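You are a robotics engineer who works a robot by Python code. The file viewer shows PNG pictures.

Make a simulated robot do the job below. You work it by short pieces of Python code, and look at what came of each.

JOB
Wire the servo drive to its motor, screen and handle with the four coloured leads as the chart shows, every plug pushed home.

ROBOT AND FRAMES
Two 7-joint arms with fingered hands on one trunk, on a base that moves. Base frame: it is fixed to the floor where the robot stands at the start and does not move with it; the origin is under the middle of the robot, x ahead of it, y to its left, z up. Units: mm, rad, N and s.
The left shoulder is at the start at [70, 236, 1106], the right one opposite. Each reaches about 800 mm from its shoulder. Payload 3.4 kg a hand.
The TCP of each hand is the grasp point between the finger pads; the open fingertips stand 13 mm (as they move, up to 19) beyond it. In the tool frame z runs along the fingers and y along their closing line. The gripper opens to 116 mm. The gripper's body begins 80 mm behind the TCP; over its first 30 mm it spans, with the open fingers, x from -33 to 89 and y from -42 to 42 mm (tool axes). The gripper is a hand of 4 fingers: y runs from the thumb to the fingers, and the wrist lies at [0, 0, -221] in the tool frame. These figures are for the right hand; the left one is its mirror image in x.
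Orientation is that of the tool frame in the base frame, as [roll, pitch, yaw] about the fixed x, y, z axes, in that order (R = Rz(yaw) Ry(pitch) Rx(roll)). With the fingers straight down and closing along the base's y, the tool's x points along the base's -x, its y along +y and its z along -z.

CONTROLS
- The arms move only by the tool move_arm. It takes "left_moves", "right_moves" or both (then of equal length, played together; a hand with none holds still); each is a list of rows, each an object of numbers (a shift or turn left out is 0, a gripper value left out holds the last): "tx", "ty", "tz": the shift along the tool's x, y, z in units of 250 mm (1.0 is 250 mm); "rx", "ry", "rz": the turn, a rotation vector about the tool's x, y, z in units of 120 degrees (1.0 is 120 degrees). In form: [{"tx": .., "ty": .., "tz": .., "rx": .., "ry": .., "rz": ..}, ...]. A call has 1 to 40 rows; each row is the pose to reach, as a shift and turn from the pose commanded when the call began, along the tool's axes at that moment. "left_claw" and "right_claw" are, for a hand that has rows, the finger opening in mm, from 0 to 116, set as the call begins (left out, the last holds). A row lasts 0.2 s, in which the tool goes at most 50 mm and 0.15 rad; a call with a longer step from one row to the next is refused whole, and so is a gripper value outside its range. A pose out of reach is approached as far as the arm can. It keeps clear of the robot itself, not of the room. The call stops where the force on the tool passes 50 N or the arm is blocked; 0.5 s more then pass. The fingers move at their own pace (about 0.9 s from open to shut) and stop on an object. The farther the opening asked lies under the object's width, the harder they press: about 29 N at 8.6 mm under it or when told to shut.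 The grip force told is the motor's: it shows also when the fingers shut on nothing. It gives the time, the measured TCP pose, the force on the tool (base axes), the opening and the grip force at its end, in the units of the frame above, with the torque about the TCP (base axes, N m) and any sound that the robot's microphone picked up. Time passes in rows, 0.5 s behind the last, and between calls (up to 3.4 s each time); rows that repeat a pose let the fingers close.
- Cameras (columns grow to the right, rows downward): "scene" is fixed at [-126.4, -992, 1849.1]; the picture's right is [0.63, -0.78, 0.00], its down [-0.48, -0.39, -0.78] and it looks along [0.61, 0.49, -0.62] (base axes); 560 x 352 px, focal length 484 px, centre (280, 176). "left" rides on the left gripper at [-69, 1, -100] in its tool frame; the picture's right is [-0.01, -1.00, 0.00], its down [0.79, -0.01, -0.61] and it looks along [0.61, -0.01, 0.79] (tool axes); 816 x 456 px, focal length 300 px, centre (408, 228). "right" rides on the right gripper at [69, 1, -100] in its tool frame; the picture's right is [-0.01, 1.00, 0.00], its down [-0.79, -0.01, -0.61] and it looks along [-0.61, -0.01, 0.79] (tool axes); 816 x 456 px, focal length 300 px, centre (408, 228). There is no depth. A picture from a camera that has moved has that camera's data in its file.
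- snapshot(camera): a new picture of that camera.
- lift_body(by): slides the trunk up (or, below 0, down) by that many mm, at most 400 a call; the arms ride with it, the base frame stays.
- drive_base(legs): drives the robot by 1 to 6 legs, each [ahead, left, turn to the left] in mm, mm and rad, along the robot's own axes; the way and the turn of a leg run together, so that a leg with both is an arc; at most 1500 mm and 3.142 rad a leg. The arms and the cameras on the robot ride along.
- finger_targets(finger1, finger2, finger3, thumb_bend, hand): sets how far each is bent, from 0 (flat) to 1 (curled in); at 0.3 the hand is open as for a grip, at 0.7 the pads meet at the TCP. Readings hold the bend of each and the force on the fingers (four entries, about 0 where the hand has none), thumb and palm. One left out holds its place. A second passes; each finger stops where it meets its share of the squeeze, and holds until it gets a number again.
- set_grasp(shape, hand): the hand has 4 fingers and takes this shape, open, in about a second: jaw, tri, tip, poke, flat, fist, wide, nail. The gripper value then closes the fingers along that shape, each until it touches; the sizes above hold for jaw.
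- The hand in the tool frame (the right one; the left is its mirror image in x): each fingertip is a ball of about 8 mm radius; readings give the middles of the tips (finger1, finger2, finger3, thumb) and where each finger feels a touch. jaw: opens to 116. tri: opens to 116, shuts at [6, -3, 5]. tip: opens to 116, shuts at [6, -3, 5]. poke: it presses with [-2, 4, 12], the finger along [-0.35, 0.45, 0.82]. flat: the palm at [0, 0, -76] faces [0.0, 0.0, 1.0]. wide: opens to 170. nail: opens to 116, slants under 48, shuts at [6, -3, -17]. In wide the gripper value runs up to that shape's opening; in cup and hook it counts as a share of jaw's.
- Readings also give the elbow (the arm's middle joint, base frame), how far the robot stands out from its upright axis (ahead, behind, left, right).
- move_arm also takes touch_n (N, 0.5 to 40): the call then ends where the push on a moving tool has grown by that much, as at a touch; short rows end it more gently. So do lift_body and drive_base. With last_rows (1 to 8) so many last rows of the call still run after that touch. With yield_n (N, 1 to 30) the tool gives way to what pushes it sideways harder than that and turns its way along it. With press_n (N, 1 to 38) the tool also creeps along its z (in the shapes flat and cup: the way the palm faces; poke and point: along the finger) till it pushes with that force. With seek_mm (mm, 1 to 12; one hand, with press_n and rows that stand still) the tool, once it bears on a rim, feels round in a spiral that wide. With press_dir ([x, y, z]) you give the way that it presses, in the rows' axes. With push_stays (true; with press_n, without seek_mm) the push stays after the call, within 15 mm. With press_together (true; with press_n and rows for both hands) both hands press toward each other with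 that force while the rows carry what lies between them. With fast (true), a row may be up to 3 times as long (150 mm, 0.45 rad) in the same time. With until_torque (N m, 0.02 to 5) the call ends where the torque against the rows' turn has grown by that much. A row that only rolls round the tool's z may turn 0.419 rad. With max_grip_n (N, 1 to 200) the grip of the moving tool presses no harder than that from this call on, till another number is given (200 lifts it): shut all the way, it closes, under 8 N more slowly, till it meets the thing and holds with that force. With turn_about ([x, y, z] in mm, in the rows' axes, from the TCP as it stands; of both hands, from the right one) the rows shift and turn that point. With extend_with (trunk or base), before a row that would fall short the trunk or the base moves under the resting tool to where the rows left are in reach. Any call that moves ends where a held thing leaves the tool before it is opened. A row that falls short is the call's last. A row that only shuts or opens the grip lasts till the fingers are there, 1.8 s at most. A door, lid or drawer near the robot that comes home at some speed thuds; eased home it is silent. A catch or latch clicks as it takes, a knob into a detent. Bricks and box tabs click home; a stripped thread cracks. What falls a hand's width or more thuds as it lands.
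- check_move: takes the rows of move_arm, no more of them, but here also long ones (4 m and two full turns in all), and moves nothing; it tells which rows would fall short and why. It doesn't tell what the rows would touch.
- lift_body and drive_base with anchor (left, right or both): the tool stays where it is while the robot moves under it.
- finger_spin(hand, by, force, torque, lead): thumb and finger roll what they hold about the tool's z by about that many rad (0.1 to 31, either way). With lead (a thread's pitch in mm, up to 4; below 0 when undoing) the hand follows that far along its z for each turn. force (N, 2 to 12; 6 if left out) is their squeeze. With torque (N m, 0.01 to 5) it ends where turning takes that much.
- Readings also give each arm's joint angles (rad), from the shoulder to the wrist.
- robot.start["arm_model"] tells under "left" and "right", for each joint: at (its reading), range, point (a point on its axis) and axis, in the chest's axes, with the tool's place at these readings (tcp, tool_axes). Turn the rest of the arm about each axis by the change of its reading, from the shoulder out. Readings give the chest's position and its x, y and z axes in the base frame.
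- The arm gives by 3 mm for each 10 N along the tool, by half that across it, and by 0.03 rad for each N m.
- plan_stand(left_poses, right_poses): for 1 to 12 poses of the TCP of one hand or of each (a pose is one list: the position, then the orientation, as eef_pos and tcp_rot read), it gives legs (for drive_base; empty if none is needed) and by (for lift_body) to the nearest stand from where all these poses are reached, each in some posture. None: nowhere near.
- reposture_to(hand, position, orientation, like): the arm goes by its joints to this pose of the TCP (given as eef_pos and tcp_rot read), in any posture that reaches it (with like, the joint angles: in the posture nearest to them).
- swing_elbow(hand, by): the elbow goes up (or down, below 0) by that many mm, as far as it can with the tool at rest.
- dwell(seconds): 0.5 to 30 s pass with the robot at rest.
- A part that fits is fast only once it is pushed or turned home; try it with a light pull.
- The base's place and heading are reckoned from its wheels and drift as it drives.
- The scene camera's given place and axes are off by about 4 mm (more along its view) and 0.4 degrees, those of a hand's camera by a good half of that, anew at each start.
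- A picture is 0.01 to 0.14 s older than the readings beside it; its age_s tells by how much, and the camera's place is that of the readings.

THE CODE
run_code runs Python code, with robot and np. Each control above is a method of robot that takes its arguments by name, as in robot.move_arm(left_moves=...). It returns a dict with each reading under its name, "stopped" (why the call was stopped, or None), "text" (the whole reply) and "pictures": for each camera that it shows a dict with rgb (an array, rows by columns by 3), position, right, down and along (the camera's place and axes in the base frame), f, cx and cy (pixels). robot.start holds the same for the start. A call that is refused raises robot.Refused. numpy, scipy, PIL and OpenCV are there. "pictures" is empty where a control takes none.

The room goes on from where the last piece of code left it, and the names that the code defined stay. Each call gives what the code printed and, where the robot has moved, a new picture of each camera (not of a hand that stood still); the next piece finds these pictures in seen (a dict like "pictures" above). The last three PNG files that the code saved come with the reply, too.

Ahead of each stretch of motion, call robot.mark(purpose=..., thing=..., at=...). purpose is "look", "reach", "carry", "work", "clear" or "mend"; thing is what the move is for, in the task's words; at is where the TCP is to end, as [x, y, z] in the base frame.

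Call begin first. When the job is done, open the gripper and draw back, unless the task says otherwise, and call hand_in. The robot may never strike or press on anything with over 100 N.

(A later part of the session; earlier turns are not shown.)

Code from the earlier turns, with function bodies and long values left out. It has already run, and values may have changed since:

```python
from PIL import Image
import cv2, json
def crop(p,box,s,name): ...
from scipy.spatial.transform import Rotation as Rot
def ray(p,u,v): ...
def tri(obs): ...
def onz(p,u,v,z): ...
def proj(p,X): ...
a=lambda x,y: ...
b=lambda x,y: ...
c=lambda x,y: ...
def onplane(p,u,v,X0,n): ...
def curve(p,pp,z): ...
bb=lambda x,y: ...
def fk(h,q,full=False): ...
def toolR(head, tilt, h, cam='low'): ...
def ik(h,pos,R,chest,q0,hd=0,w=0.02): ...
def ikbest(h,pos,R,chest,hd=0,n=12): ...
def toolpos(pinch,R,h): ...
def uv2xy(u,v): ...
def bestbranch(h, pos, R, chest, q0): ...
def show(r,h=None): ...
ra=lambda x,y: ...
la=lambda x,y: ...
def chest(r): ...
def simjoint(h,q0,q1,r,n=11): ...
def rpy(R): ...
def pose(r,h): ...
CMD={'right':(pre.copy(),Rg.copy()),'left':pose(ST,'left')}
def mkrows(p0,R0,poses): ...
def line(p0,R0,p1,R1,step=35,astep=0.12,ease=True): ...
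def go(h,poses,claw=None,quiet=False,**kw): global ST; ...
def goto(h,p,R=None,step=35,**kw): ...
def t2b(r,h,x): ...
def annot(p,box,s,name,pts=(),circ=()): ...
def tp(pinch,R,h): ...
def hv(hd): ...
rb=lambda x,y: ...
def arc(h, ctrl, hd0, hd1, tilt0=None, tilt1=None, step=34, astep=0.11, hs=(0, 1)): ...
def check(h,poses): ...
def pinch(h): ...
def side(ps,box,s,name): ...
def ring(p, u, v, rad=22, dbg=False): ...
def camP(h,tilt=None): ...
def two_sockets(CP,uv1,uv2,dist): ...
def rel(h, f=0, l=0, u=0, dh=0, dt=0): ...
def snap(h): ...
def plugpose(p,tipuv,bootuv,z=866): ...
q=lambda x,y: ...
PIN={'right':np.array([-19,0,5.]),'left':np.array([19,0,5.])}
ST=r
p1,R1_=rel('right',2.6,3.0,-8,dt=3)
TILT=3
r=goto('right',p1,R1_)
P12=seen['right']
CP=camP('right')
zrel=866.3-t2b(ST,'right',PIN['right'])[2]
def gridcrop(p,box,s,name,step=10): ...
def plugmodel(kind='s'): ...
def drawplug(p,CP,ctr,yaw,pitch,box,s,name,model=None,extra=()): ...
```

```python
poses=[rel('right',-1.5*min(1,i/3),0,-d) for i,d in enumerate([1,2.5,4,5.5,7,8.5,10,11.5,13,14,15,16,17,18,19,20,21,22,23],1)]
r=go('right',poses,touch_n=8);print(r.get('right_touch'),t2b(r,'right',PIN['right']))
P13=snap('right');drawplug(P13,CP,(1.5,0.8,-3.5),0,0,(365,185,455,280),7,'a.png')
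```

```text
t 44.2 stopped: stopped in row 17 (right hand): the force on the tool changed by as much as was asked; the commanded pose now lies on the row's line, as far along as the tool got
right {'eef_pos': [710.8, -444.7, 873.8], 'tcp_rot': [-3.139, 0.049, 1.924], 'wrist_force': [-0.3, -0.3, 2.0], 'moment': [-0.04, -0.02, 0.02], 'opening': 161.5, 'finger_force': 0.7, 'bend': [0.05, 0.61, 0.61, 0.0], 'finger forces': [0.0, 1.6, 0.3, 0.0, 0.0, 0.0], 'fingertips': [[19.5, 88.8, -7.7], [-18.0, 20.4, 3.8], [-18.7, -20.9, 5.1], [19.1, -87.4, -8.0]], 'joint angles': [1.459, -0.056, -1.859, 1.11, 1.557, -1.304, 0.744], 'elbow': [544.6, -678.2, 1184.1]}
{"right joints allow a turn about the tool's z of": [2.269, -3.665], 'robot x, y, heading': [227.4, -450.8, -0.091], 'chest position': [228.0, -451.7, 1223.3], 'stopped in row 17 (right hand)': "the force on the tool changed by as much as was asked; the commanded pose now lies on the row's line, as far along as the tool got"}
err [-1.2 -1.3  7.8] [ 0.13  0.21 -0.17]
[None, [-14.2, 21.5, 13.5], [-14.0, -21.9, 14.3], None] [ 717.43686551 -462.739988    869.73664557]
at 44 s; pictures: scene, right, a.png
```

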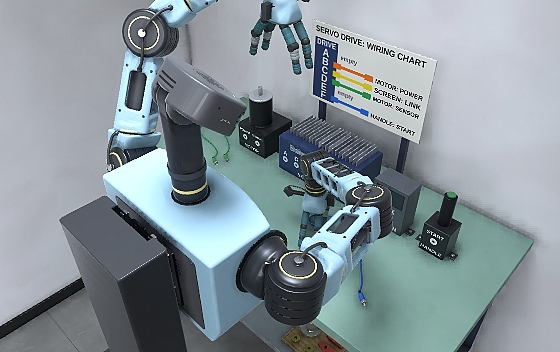

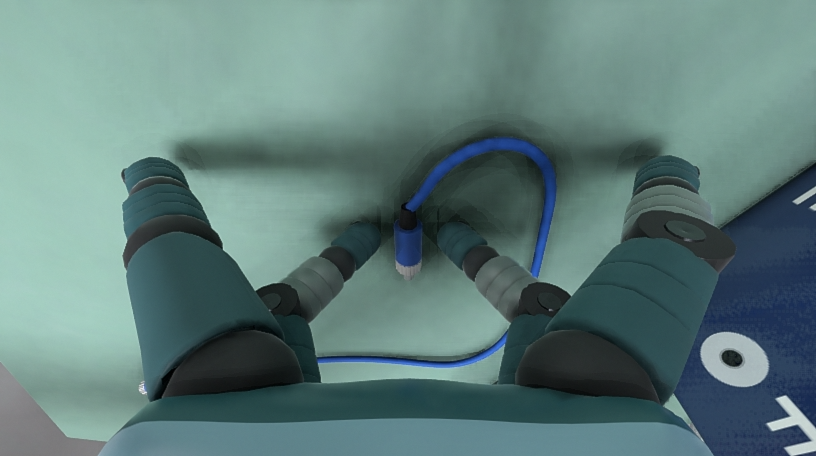

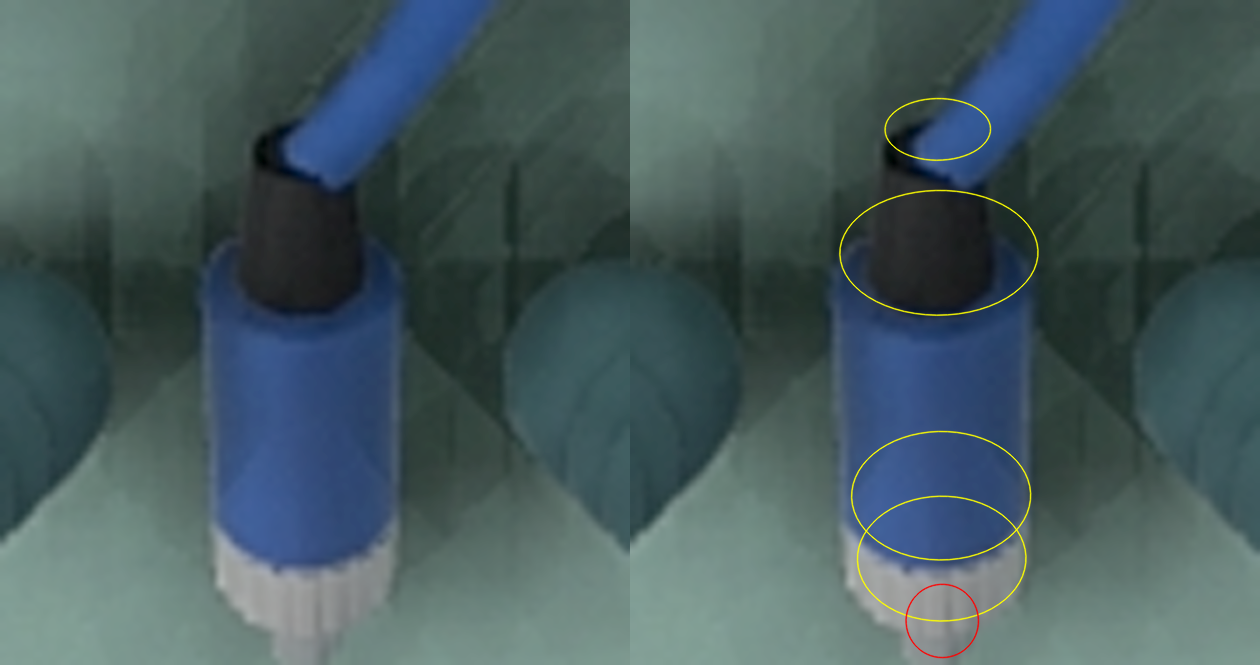

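```python
r=robot.finger_targets(hand='right',finger2=0.76,finger3=0.76);show(r,'right');ST=r;print(r.get('right_touch'))
P14=snap('right')
r=go('right',[rel('right',0,0,-d) for d in (1.5,3,4,4)]);print(r.get('right_touch'))
P15=snap('right')
side([P13,P14,P15],(378,190,438,290),8,'a.png')
```

```text
t 45.1 stopped: None
right {'eef_pos': [710.3, -445.2, 873.5], 'tcp_rot': [-3.139, 0.047, 1.924], 'wrist_force': [-0.3, 0.7, 1.1], 'moment': [0.0, -0.04, 0.03], 'opening': 161.5, 'finger_force': 2.9, 'bend': [0.05, 0.67, 0.69, 0.0], 'finger forces': [0.0, 3.6, 2.3, 0.0, 0.0, 0.1], 'fingertips': [[19.5, 88.8, -7.7], [-19.3, 13.8, 4.4], [-18.8, -11.2, 3.3], [19.1, -87.4, -8.0]], 'joint angles': [1.459, -0.052, -1.859, 1.117, 1.557, -1.302, 0.744], 'elbow': [542.5, -677.7, 1183.6]}
{'robot x, y, heading': [227.5, -450.8, -0.091], 'chest position': [228.1, -451.6, 1223.3]}
[None, [-16.8, 9.8, 8.0], [-18.8, -5.4, 5.5], None]
t 46.2 stopped: stopped in row 4 (right hand): the held thing left the tool; the commanded pose is now the measured one
right {'eef_pos': [711.0, -445.1, 873.3], 'tcp_rot': [-3.139, 0.047, 1.924], 'wrist_force': [0.0, -0.4, -0.3], 'moment': [-0.01, -0.02, 0.02], 'opening': 161.5, 'finger_force': 2.8, 'bend': [0.05, 0.67, 0.69, 0.0], 'finger forces': [0.0, 2.9, 2.2, 0.1, 0.0, 0.0], 'fingertips': [[19.5, 88.8, -7.7], [-19.3, 13.8, 4.4], [-18.8, -11.0, 1.7], [19.1, -87.4, -8.0]], 'joint angles': [1.457, -0.054, -1.857, 1.112, 1.555, -1.304, 0.742], 'elbow': [544.6, -676.5, 1184.4]}
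{"right joints allow a turn about the tool's z of": [2.269, -3.665], 'robot x, y, heading': [227.4, -450.8, -0.091], 'chest position': [228.2, -451.6, 1223.3], 'stopped in row 4 (right hand)': 'the held thing left the tool; the commanded pose is now the measured one'}
err [ 0.2 -0.4  3.5] [ 0.11  0.04 -0.  ]
[None, [-17.5, 8.0, 6.8], [-18.1, -5.0, 4.8], None]
at 47 s; pictures: scene, a.png
```

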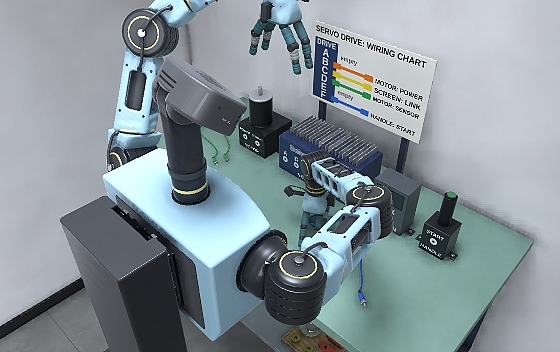

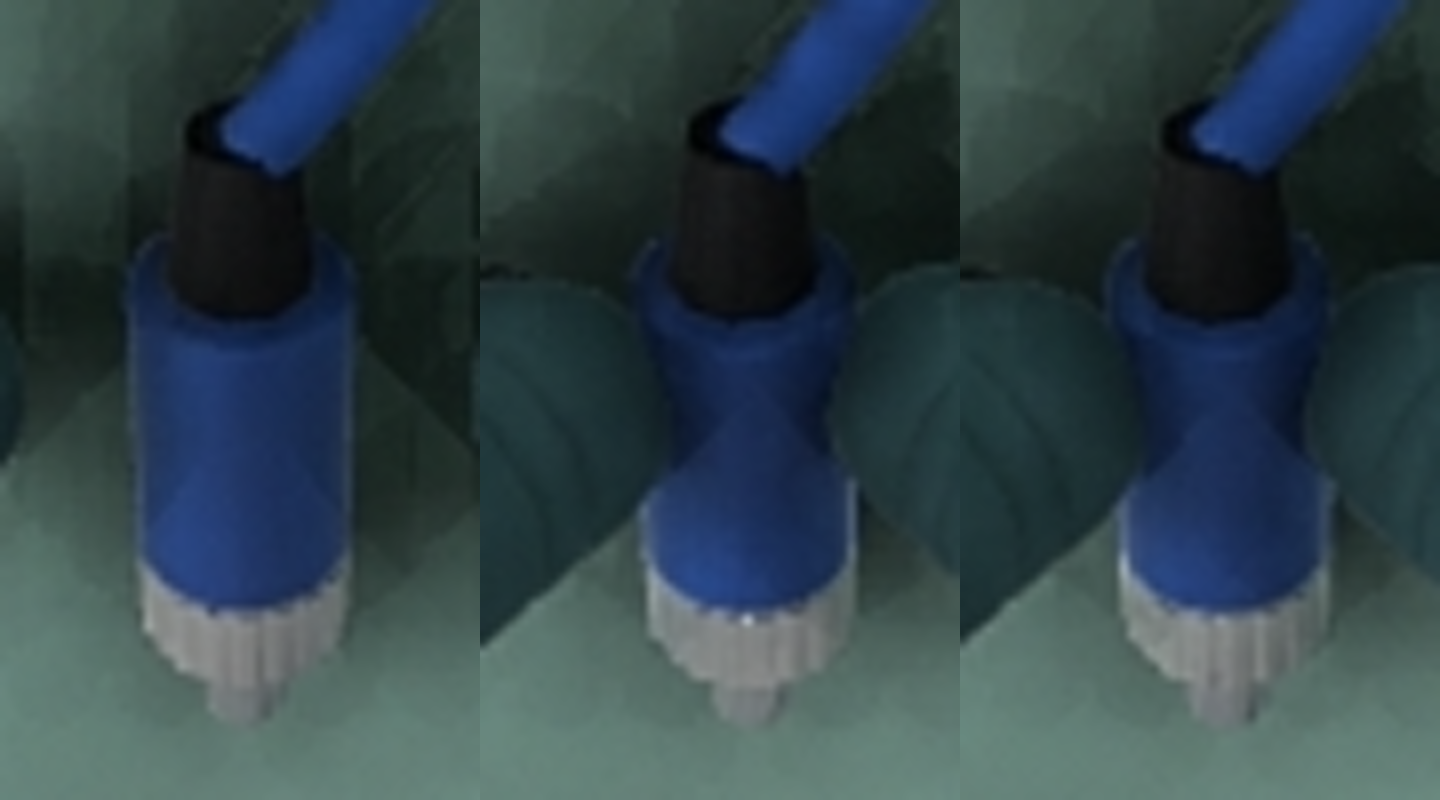

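```python
r=go('right',[rel('right')]*6,press_n=6);print(r.get('right_touch'))
P16=snap('right')
side([P14,P15,P16],(368,190,448,290),6,'a.png')
```

```text
t 47.8 stopped: stopped in row 3 (right hand): the held thing left the tool; the commanded pose is now the measured one
right {'eef_pos': [710.9, -443.7, 872.1], 'tcp_rot': [-3.139, 0.047, 1.924], 'wrist_force': [-0.1, -0.6, 2.2], 'moment': [-0.03, 0.0, -0.01], 'opening': 161.5, 'finger_force': 3.0, 'bend': [0.05, 0.67, 0.69, 0.0], 'finger forces': [0.0, 3.6, 2.7, 0.0, 0.0, 0.0], 'fingertips': [[19.5, 88.8, -7.7], [-19.3, 13.8, 4.4], [-18.8, -11.0, 1.7], [19.1, -87.4, -8.0]], 'joint angles': [1.456, -0.056, -1.855, 1.108, 1.553, -1.304, 0.74], 'elbow': [544.6, -676.5, 1184.4]}
{"right joints allow a turn about the tool's z of": [2.269, -3.665], 'robot x, y, heading': [227.5, -450.8, -0.091], 'chest position': [228.2, -451.7, 1223.2], 'stopped in row 3 (right hand)': 'the held thing left the tool; the commanded pose is now the measured one'}
err [-0.1  1.4 -1.2] [-0. -0. -0.]
[None, [-17.4, 8.9, 7.6], [-18.1, -4.7, 5.0], None]
at 48 s; pictures: scene, a.png
```

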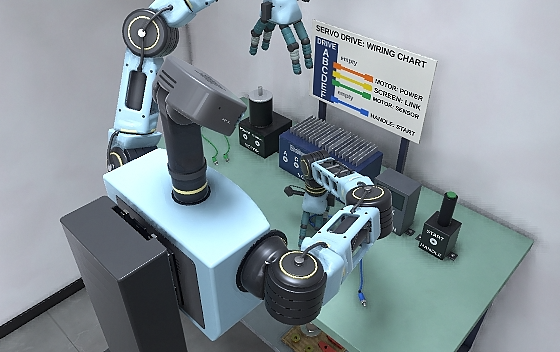

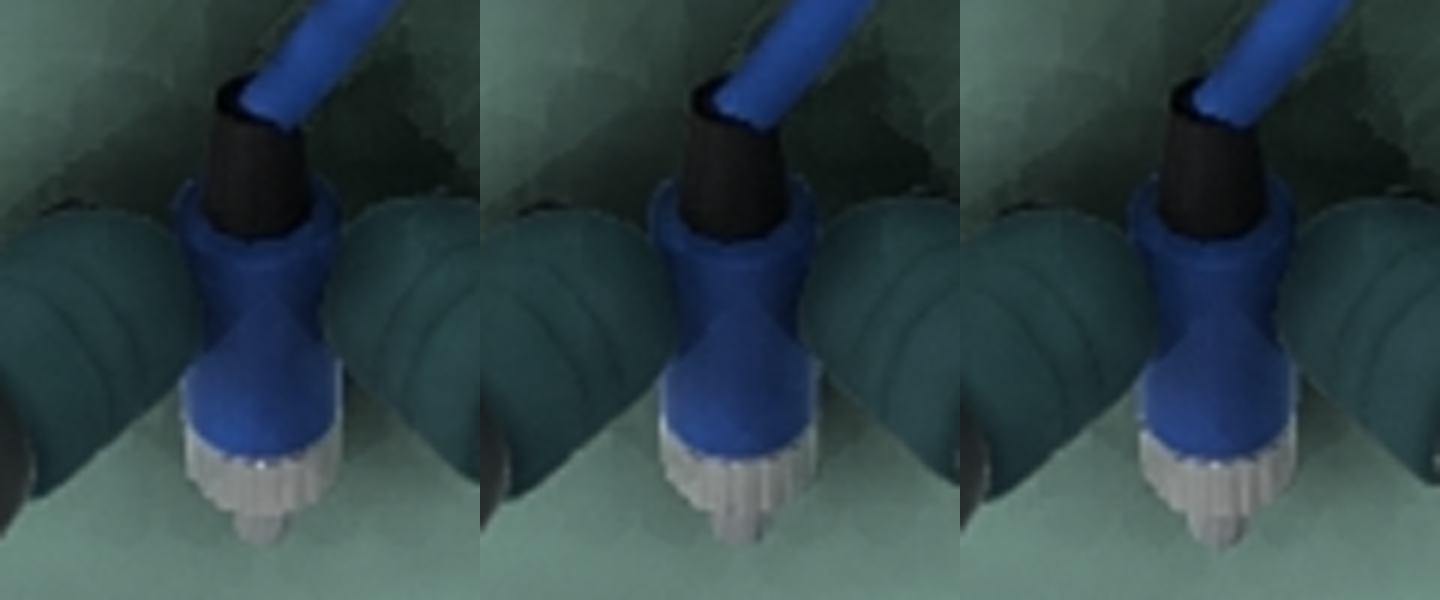

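```python
def ft(h,**kw):
    global ST
    r=robot.finger_targets(hand=h,**kw);ST=r
    print('t',r['time_s'],'bend',r[h+'_bend'],'F',r[h+'_finger forces'][1:3],'tips',r[h+'_fingertips'][1:3],'touch',(r.get(h+'_touch') or [0]*4)[1:3],'wrist',r[h+'_wrist_force'],r['stopped'])
    return r
ft('right',finger2=0.635,finger3=0.635);Pa=snap('right')
ft('right',finger2=0.685,finger3=0.685);Pb=snap('right')
side([Pa,Pb],(368,190,448,290),8,'a.png')
```

```text
t 49.3 bend [0.05, 0.66, 0.63, 0.0] F [6.1, 0.0] tips [[-18.7, 13.8, 5.7], [-18.0, -18.7, 4.2]] touch [[-14.5, 14.8, 14.1], None] wrist [1.4, 0.1, 6.1] None
t 50.8 bend [0.05, 0.66, 0.69, 0.0] F [7.4, 5.9] tips [[-18.9, 13.4, 3.8], [-19.1, -9.5, 4.0]] touch [[-17.1, 11.7, 9.3], [-17.8, -3.9, 6.8]] wrist [-1.9, 0.4, 4.5] None
at 51 s; pictures: scene, a.png
```

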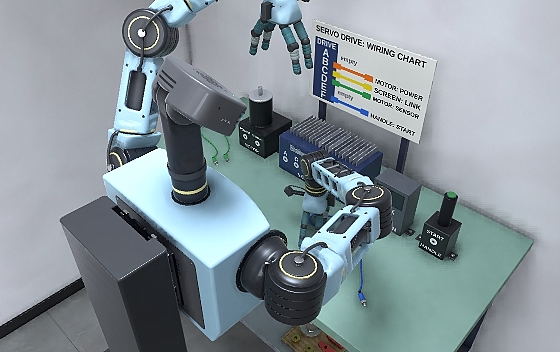

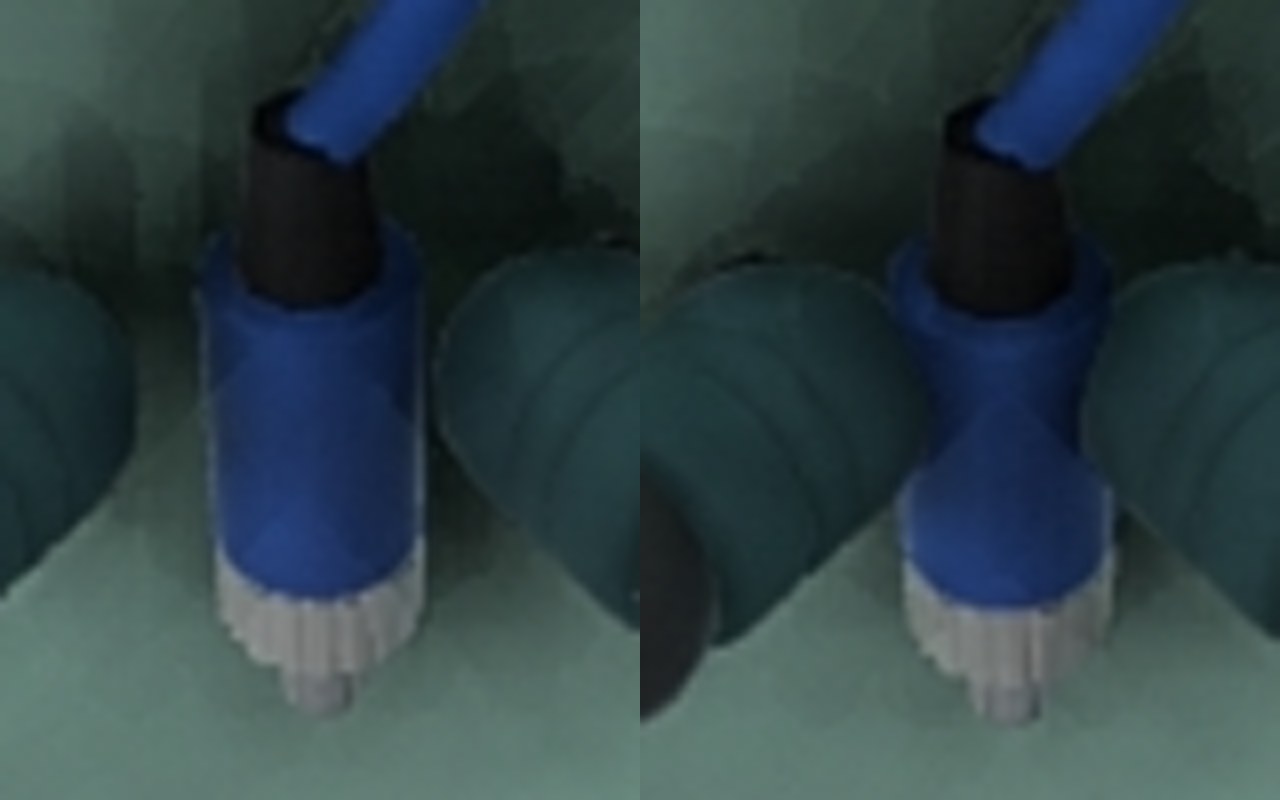

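```python
r=go('right',[rel('right',0,0,d) for d in (4,10,18,28)],max_grip_n=4);print(r.get('right_touch'))
Pc=snap('right')
side([Pb,Pc],(368,190,448,290),8,'a.png')
```

```text
t 52.3 stopped: None
right {'eef_pos': [710.1, -443.4, 900.5], 'tcp_rot': [-3.138, 0.047, 1.925], 'wrist_force': [-0.1, 0.4, -0.6], 'moment': [-0.01, 0.02, -0.01], 'opening': 160.5, 'finger_force': 0.7, 'bend': [0.06, 0.66, 0.68, 0.0], 'finger forces': [0.0, 0.7, 0.8, 0.1, 0.0, 0.0], 'fingertips': [[19.8, 87.0, -7.9], [-19.6, 14.8, 4.7], [-18.7, -11.2, 5.1], [18.1, -89.5, -8.3]], 'joint angles': [1.501, -0.033, -1.817, 1.157, 1.569, -1.353, 0.756], 'elbow': [548.1, -683.3, 1198.4]}
{"right joints allow a turn about the tool's z of": [2.269, -3.665], 'robot x, y, heading': [227.5, -450.8, -0.091], 'chest position': [228.2, -452.3, 1222.7]}
err [-0.9  0.4  0.4] [-0.02  0.05  0.05]
[None, [-19.8, 8.3, 6.7], [-17.2, -3.6, 7.7], None]
at 53 s; pictures: scene, right, a.png
```

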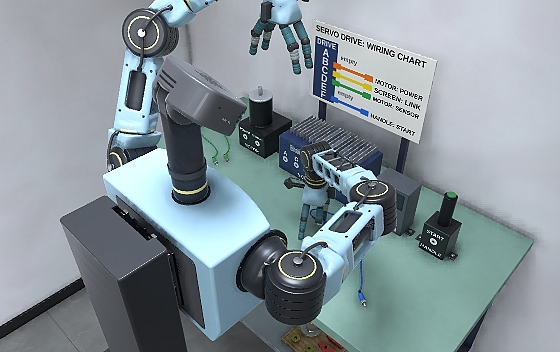

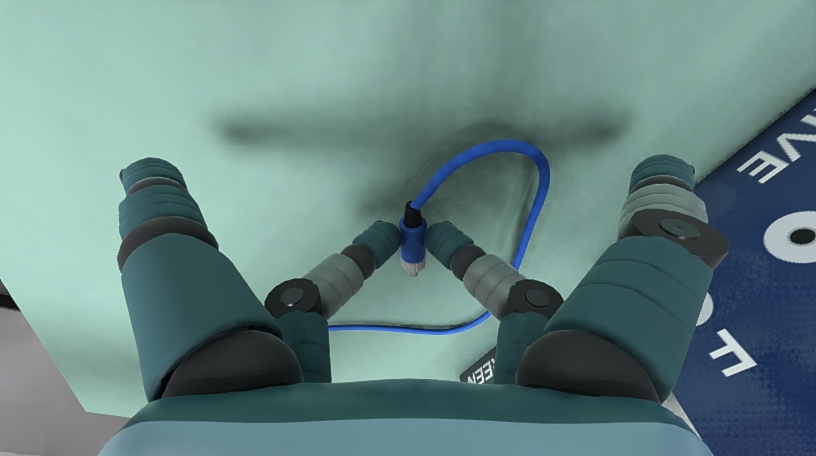

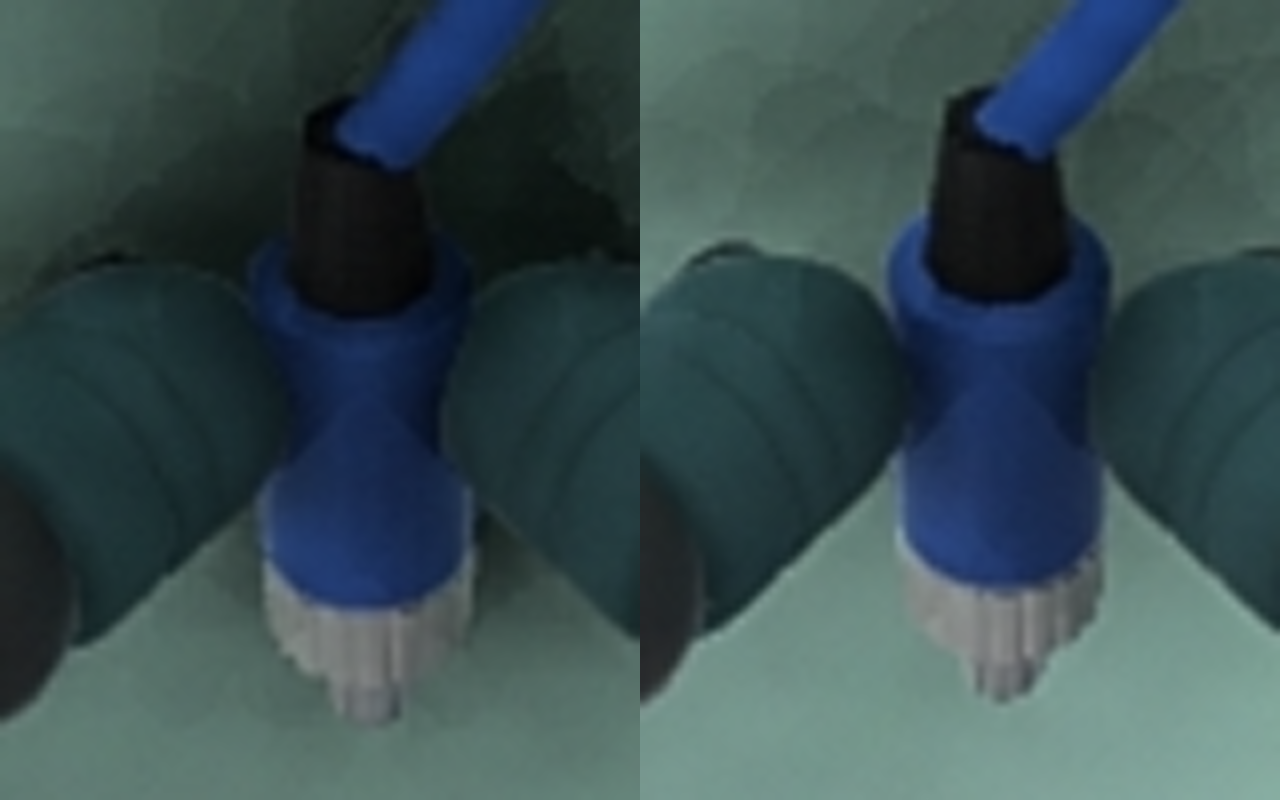

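```python
robot.mark(purpose='carry',thing='blue lead, first plug to drive socket F',at=[815,-440,917])
HP=-4.1;NIN=hv(HP);LFT=hv(HP+90)
FS=np.array([855.6,-443.5,909.3])
tgt=FS-NIN*55-LFT*2.3+[0,0,5]
pn=pinch('right')
poses=arc('right',[pn,pn+[5,5,22],tgt-NIN*35+[0,0,3],tgt],-69.6,HP,hs=(0,0.9))
r=go('right',poses,max_grip_n=12);print(r.get('right_touch'))
Pd=snap('right');Sd=ST
side([Pc,Pd],(368,190,448,330),7,'a.png')
```

```text
t 54.5 stopped: stopped in row 6 (right hand): the held thing left the tool; the commanded pose is now the measured one
right {'eef_pos': [715.8, -441.0, 911.9], 'tcp_rot': [3.142, 0.053, 2.199], 'wrist_force': [-0.2, 0.1, -0.2], 'moment': [0.02, -0.01, -0.03], 'opening': 163.2, 'finger_force': 0.0, 'bend': [0.03, 0.66, 0.68, 0.0], 'finger forces': [0.0, 0.0, 0.1, 0.0, 0.1, 0.0], 'fingertips': [[18.7, 90.5, -9.5], [-17.9, 14.4, 3.8], [-18.9, -9.8, 5.1], [18.1, -89.5, -8.3]], 'joint angles': [1.531, -0.033, -1.815, 1.166, 1.581, -1.354, 0.487], 'elbow': [547.2, -685.2, 1202.2]}
{"right joints allow a turn about the tool's z of": [2.443, -3.491], 'robot x, y, heading': [227.5, -450.8, -0.091], 'chest position': [229.7, -451.4, 1221.9], 'stopped in row 6 (right hand)': 'the held thing left the tool; the commanded pose is now the measured one'}
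err [-65.6  -0.5  -6.4] [-4.000e-02 -2.000e-02 -4.991e+01]
None
at 55 s; pictures: scene, right, a.png
```

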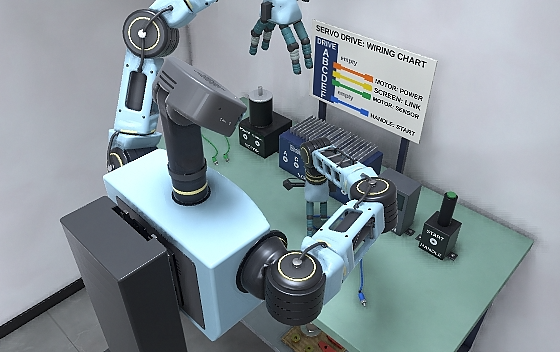

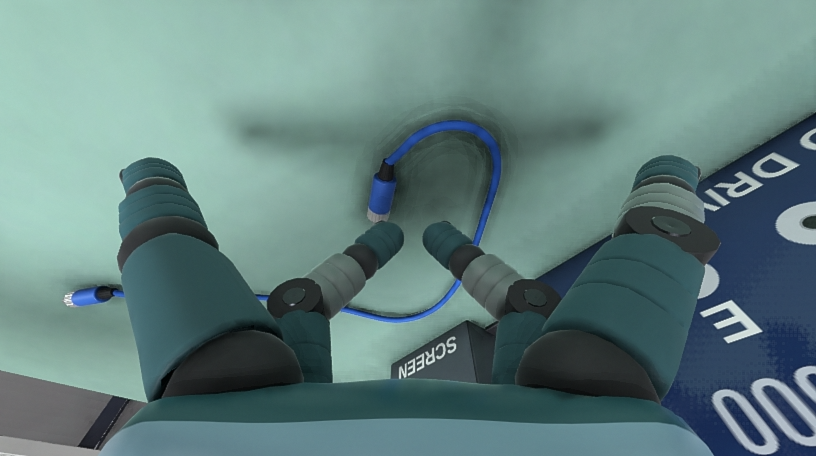

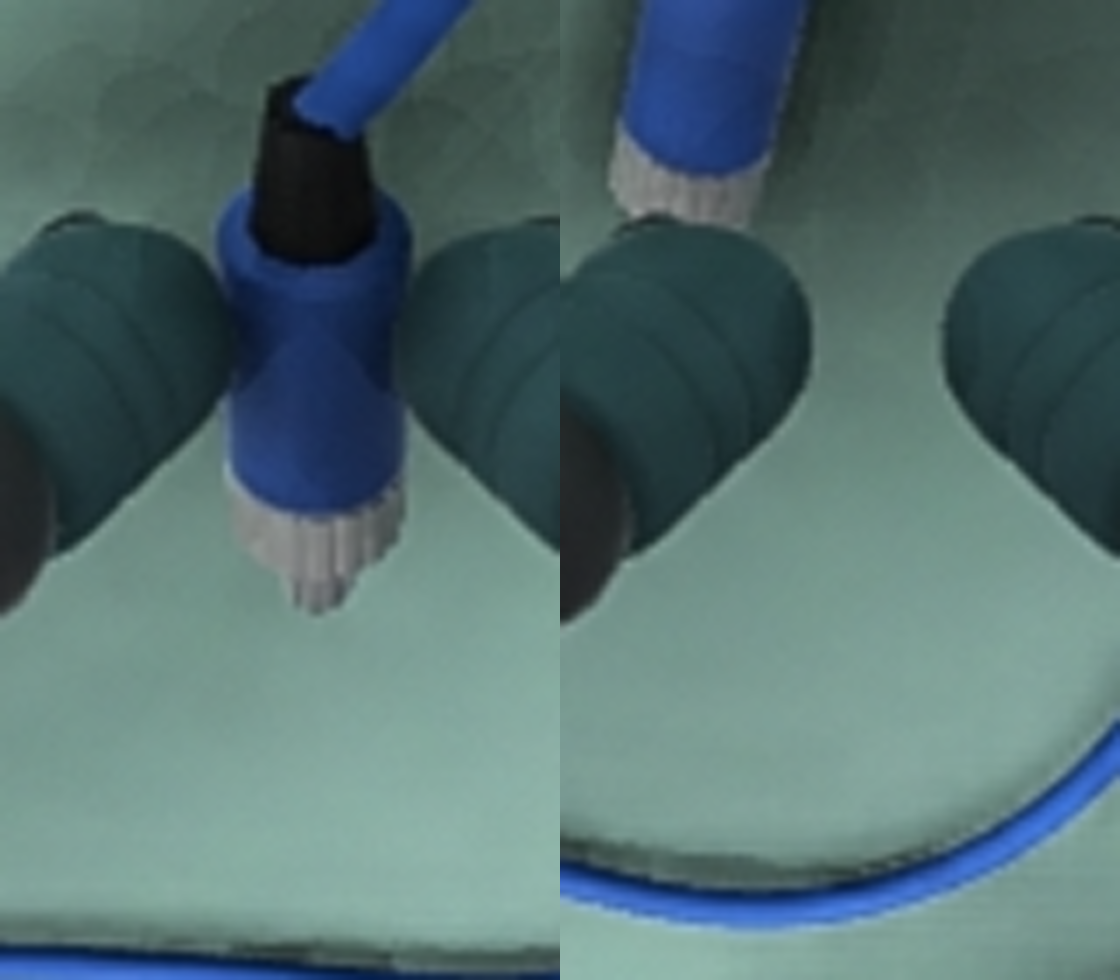

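```python
Pe=snap('right');CP=camP('right')
zrel=866.3-t2b(ST,'right',PIN['right'])[2];print(zrel)
def plugmodel(kind='s'): return [(-20.3,3.2),(-10.7,6.4),(10.7,6.4),(17.5,6.2)],(24.8,2.75)
A_=onz(CP,385,179.5,zrel);B_=onz(CP,379.3,208,zrel);ctr=(A_+B_)/2;yaw=np.degrees(np.arctan2(*(B_-A_)[[1,0]]));print(A_,B_,ctr,yaw)
drawplug(Pe,CP,ctr,yaw,0,(350,145,420,240),9,'a.png')
```

```text
-41.61354989292545
[ -7.79229621 -12.22296608 -41.61354989] [ 11.49068212 -16.71512678 -41.61354989] [  1.84919295 -14.46904643 -41.61354989] -13.11372922535154
at 56 s; pictures: a.png
```

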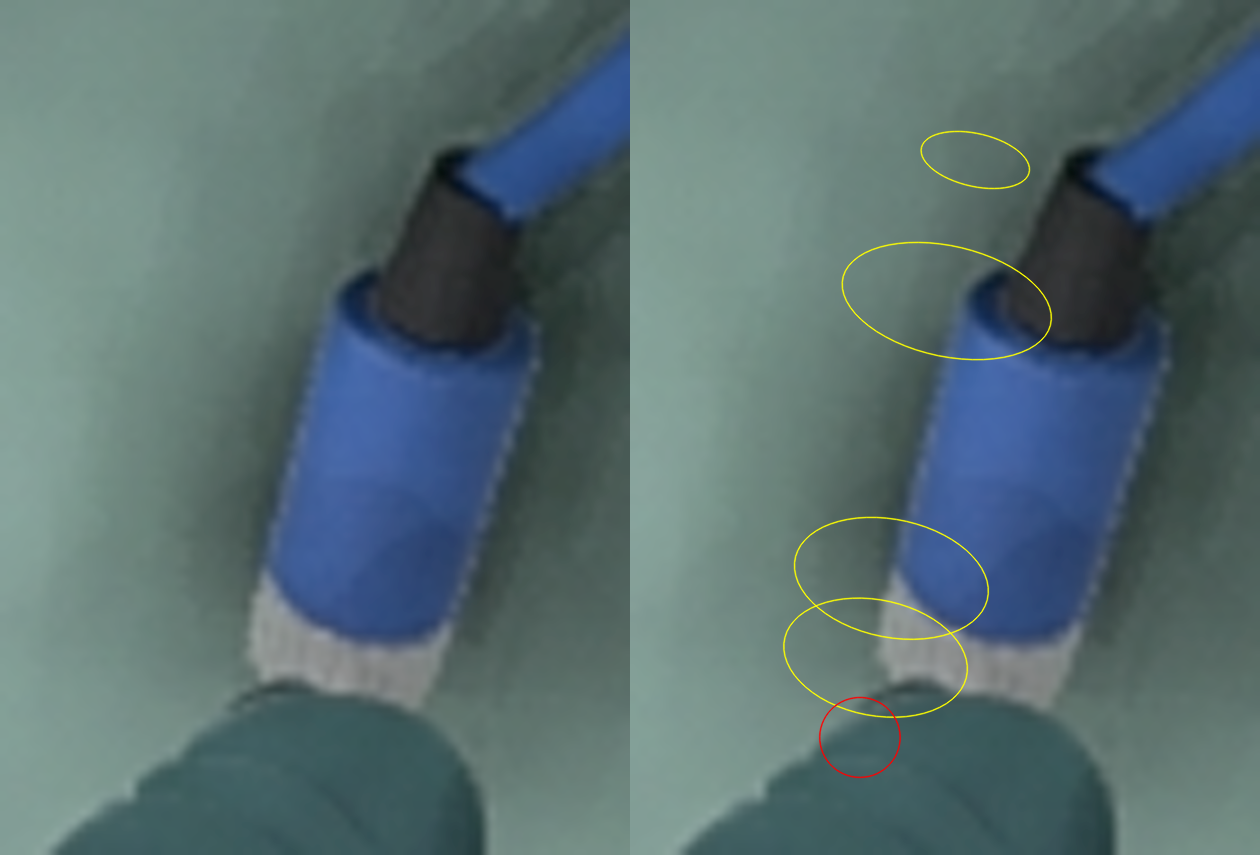

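```python
Pf=snap('right')
A_=onz(CP,350+437/9,145+312/9,zrel);B_=onz(CP,350+366/9,145+588/9,zrel);ctr=(A_+B_)/2;yaw=np.degrees(np.arctan2(*(B_-A_)[[1,0]]));print(A_,B_,ctr,yaw)
drawplug(Pf,CP,ctr,yaw,0,(350,145,420,240),9,'a.png')
```

```text
[ -7.61305963  -4.82280114 -41.61354989] [ 13.27210185 -10.11323273 -41.61354989] [  2.82952111  -7.46801694 -41.61354989] -14.214626419957677
at 56 s; pictures: a.png
```

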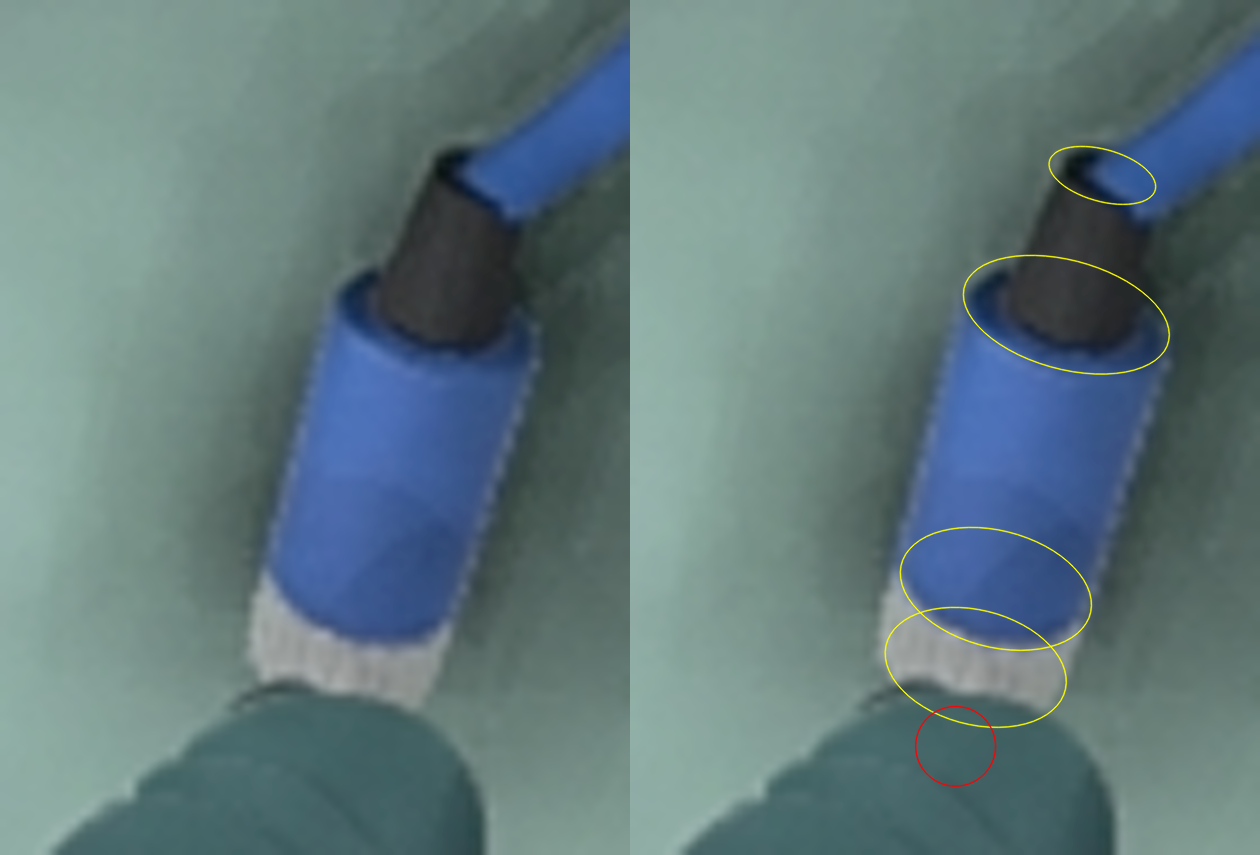

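```python
robot.mark(purpose='mend',thing='blue lead, first plug',at=(CMD['right'][0]+[-5,-5,-38]).tolist())
ft('right',finger2=0.63,finger3=0.63)
def above(h,ctr,yaw,back,up,l0):
    # pose with the pinch 'back' behind the body's middle and 'up' over the plug's axis; l0: where the camera sees the pinch's midline
    d=hv(yaw);lf=hv(yaw+90);x=np.array(ctr)-d*back-lf*l0
    return rel(h,x[0],x[1],ctr[2]+up,dh=yaw)
p1,R1_=above('right',(2.6,-7.5,zrel),-14.5,2.0,15,0.9)
r=goto('right',p1,R1_,step=15,quiet=True)
Pg=snap('right');zrel=866.3-t2b(ST,'right',PIN['right'])[2];print(zrel,ST['right_fingertips'])
drawplug(Pg,CP,(2,0.9,zrel),0,0,(365,175,455,275),7,'a.png')
```

```text
t 57.1 bend [0.06, 0.63, 0.63, 0.0] F [0.1, 0.1] tips [[-18.9, 18.7, 4.9], [-19.9, -18.1, 5.5]] touch [0, 0] wrist [-0.4, 0.3, -0.4] None
-13.63663512240305 [[18.9, 87.1, -7.5], [-18.9, 18.7, 4.9], [-19.9, -18.1, 5.5], [18.1, -89.5, -8.3]]
at 58 s; pictures: scene, right, a.png
```

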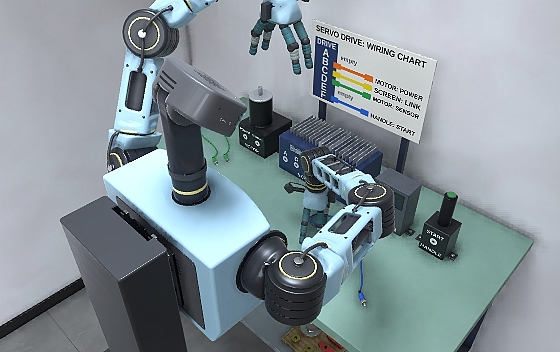

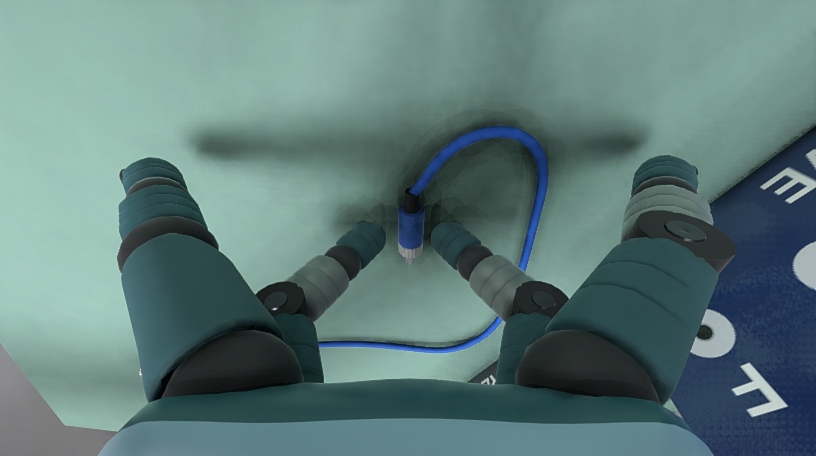

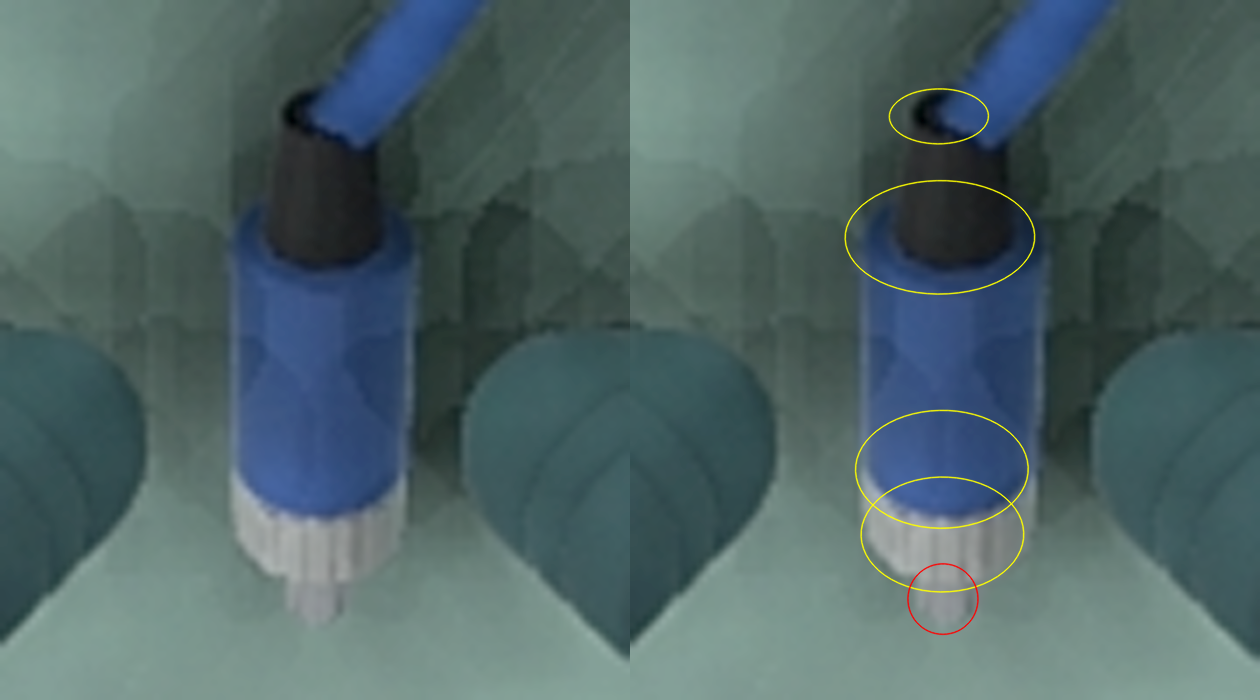

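```python
poses=[rel('right',-0.5*min(1,i/2),1.0*min(1,i/2),-d,dh=-2*min(1,i/2)) for i,d in enumerate([3,6,8,9,10,10.7,11.4,12.1,12.8,13.5,14.2,15],1)]
r=go('right',poses,touch_n=1.5,quiet=True);print(r['stopped'],r['right_wrist_force'],r['right_finger forces'],r.get('right_touch'),t2b(r,'right',PIN['right']))
Ph=snap('right')
ft('right',finger2=0.72,finger3=0.72);Pi=snap('right')
side([Ph,Pi],(368,190,448,290),8,'a.png')
```

```text
stopped in row 10 (right hand): the force on the tool changed by as much as was asked; the commanded pose now lies on the row's line, as far along as the tool got [-0.2, -0.2, 0.4] [0.1, 0.0, 0.0, 0.0, 0.0, 0.1] None [ 722.06417782 -462.13366555  869.41742551]
t 61.9 bend [0.05, 0.67, 0.67, 0.0] F [2.4, 2.4] tips [[-19.0, 12.8, 4.9], [-18.9, -12.6, 4.8]] touch [[-18.7, 5.4, 6.9], [-18.0, -7.5, 7.0]] wrist [-0.9, -0.4, 1.1] None
at 62 s; pictures: scene, right, a.png
```

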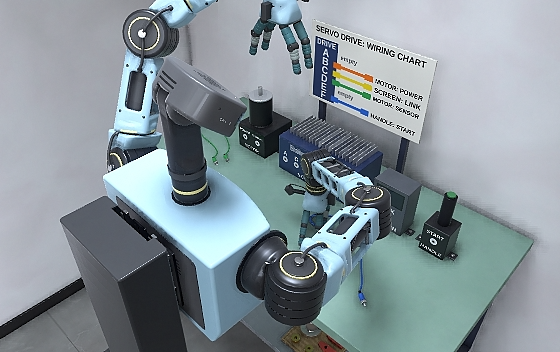

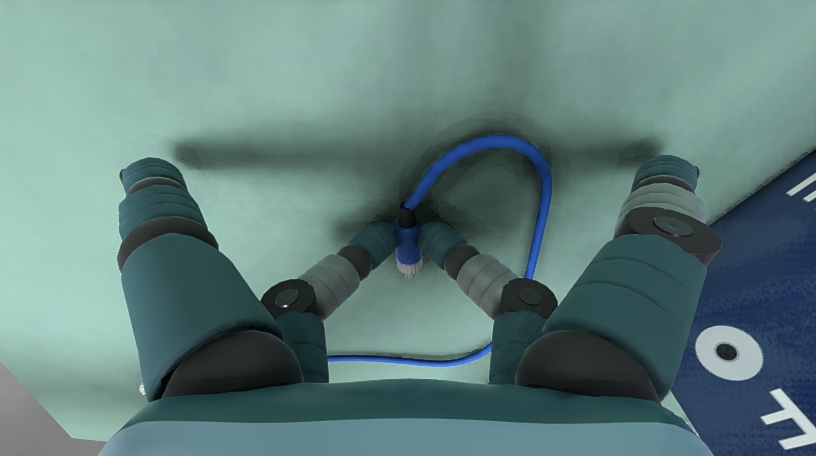

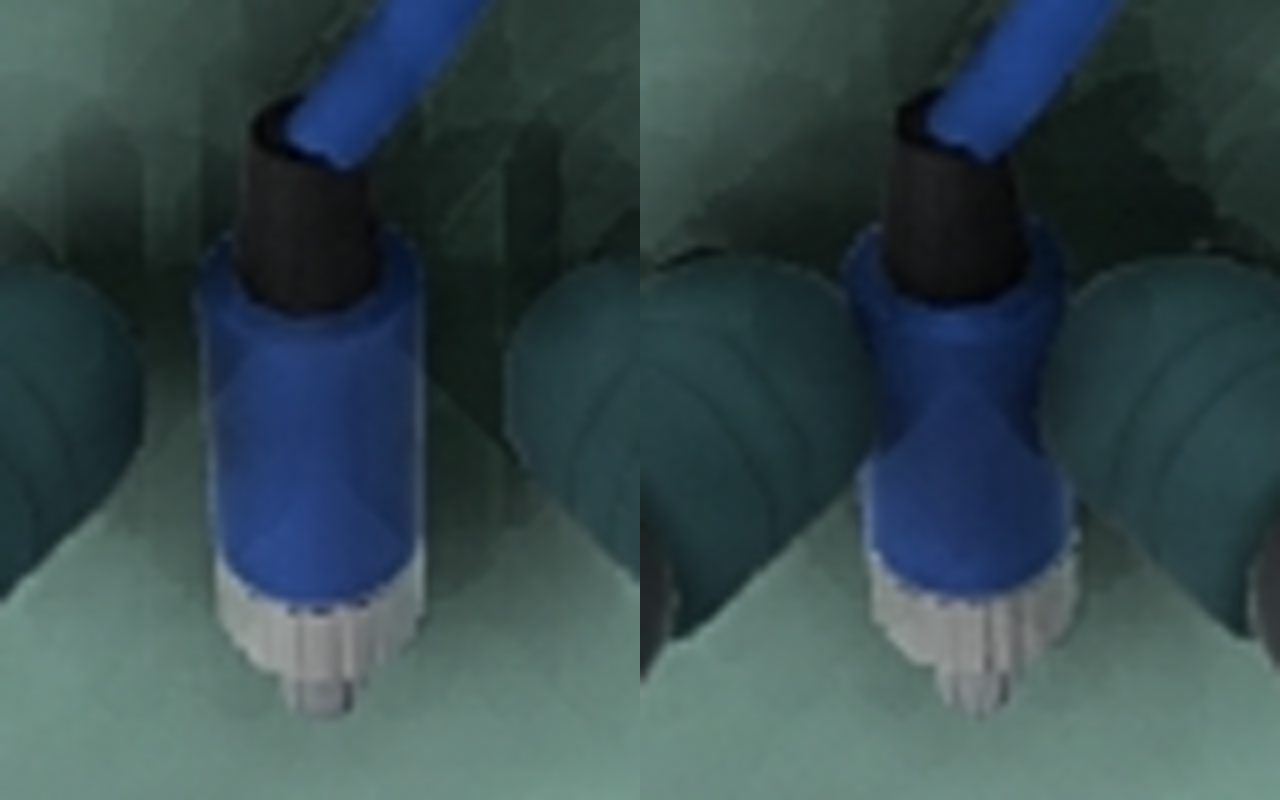

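```python
robot.mark(purpose='carry',thing='blue lead, first plug to drive socket F',at=[815,-440,917])
def fr(r,h): print('t',r['time_s'],r['stopped'],'F',r[h+'_finger forces'][1:3],'tips',r[h+'_fingertips'][1:3],'touch',(r.get(h+'_touch') or [0]*4)[1:3],'wrist',r[h+'_wrist_force'],'pinch',t2b(r,h,PIN[h]).round(1))
def head(h): p,R=CMD[h];Rp=R@toolR(0,TILT,h).T;return np.degrees(np.arctan2(Rp[1,0],Rp[0,0]))
r=go('right',[rel('right',0,0,d) for d in (4,10,16)],quiet=True);fr(r,'right');Pj=snap('right')
if min(r['right_finger forces'][1:3])>1.8:
    tgt=FS-NIN*46-LFT*1.0+[0,0,4.5];pn=pinch('right')
    poses=arc('right',[pn,pn+[5,5,30],tgt-NIN*35+[0,0,2],tgt],head('right'),HP,hs=(0,0.9),astep=0.13)
    r=go('right',poses,quiet=True);fr(r,'right');Pk=snap('right');Sk=ST
    side([Pi,Pj,Pk],(378,190,438,320),8,'a.png')
```

```text
t 63.1 None F [2.1, 2.2] tips [[-19.0, 12.8, 4.9], [-18.9, -12.6, 4.8]] touch [[-19.1, 5.6, 7.1], [-17.5, -7.2, 7.7]] wrist [-0.1, -0.3, 0.2] pinch [ 721.1 -460.9  885.5]
t 67.2 None F [2.2, 2.2] tips [[-19.0, 12.8, 4.9], [-18.9, -12.6, 4.8]] touch [[-18.5, 6.9, 6.9], [-17.5, -5.7, 7.1]] wrist [-0.4, -0.2, 0.1] pinch [ 808.7 -439.8  915.2]
at 67 s; pictures: scene, right, a.png
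```

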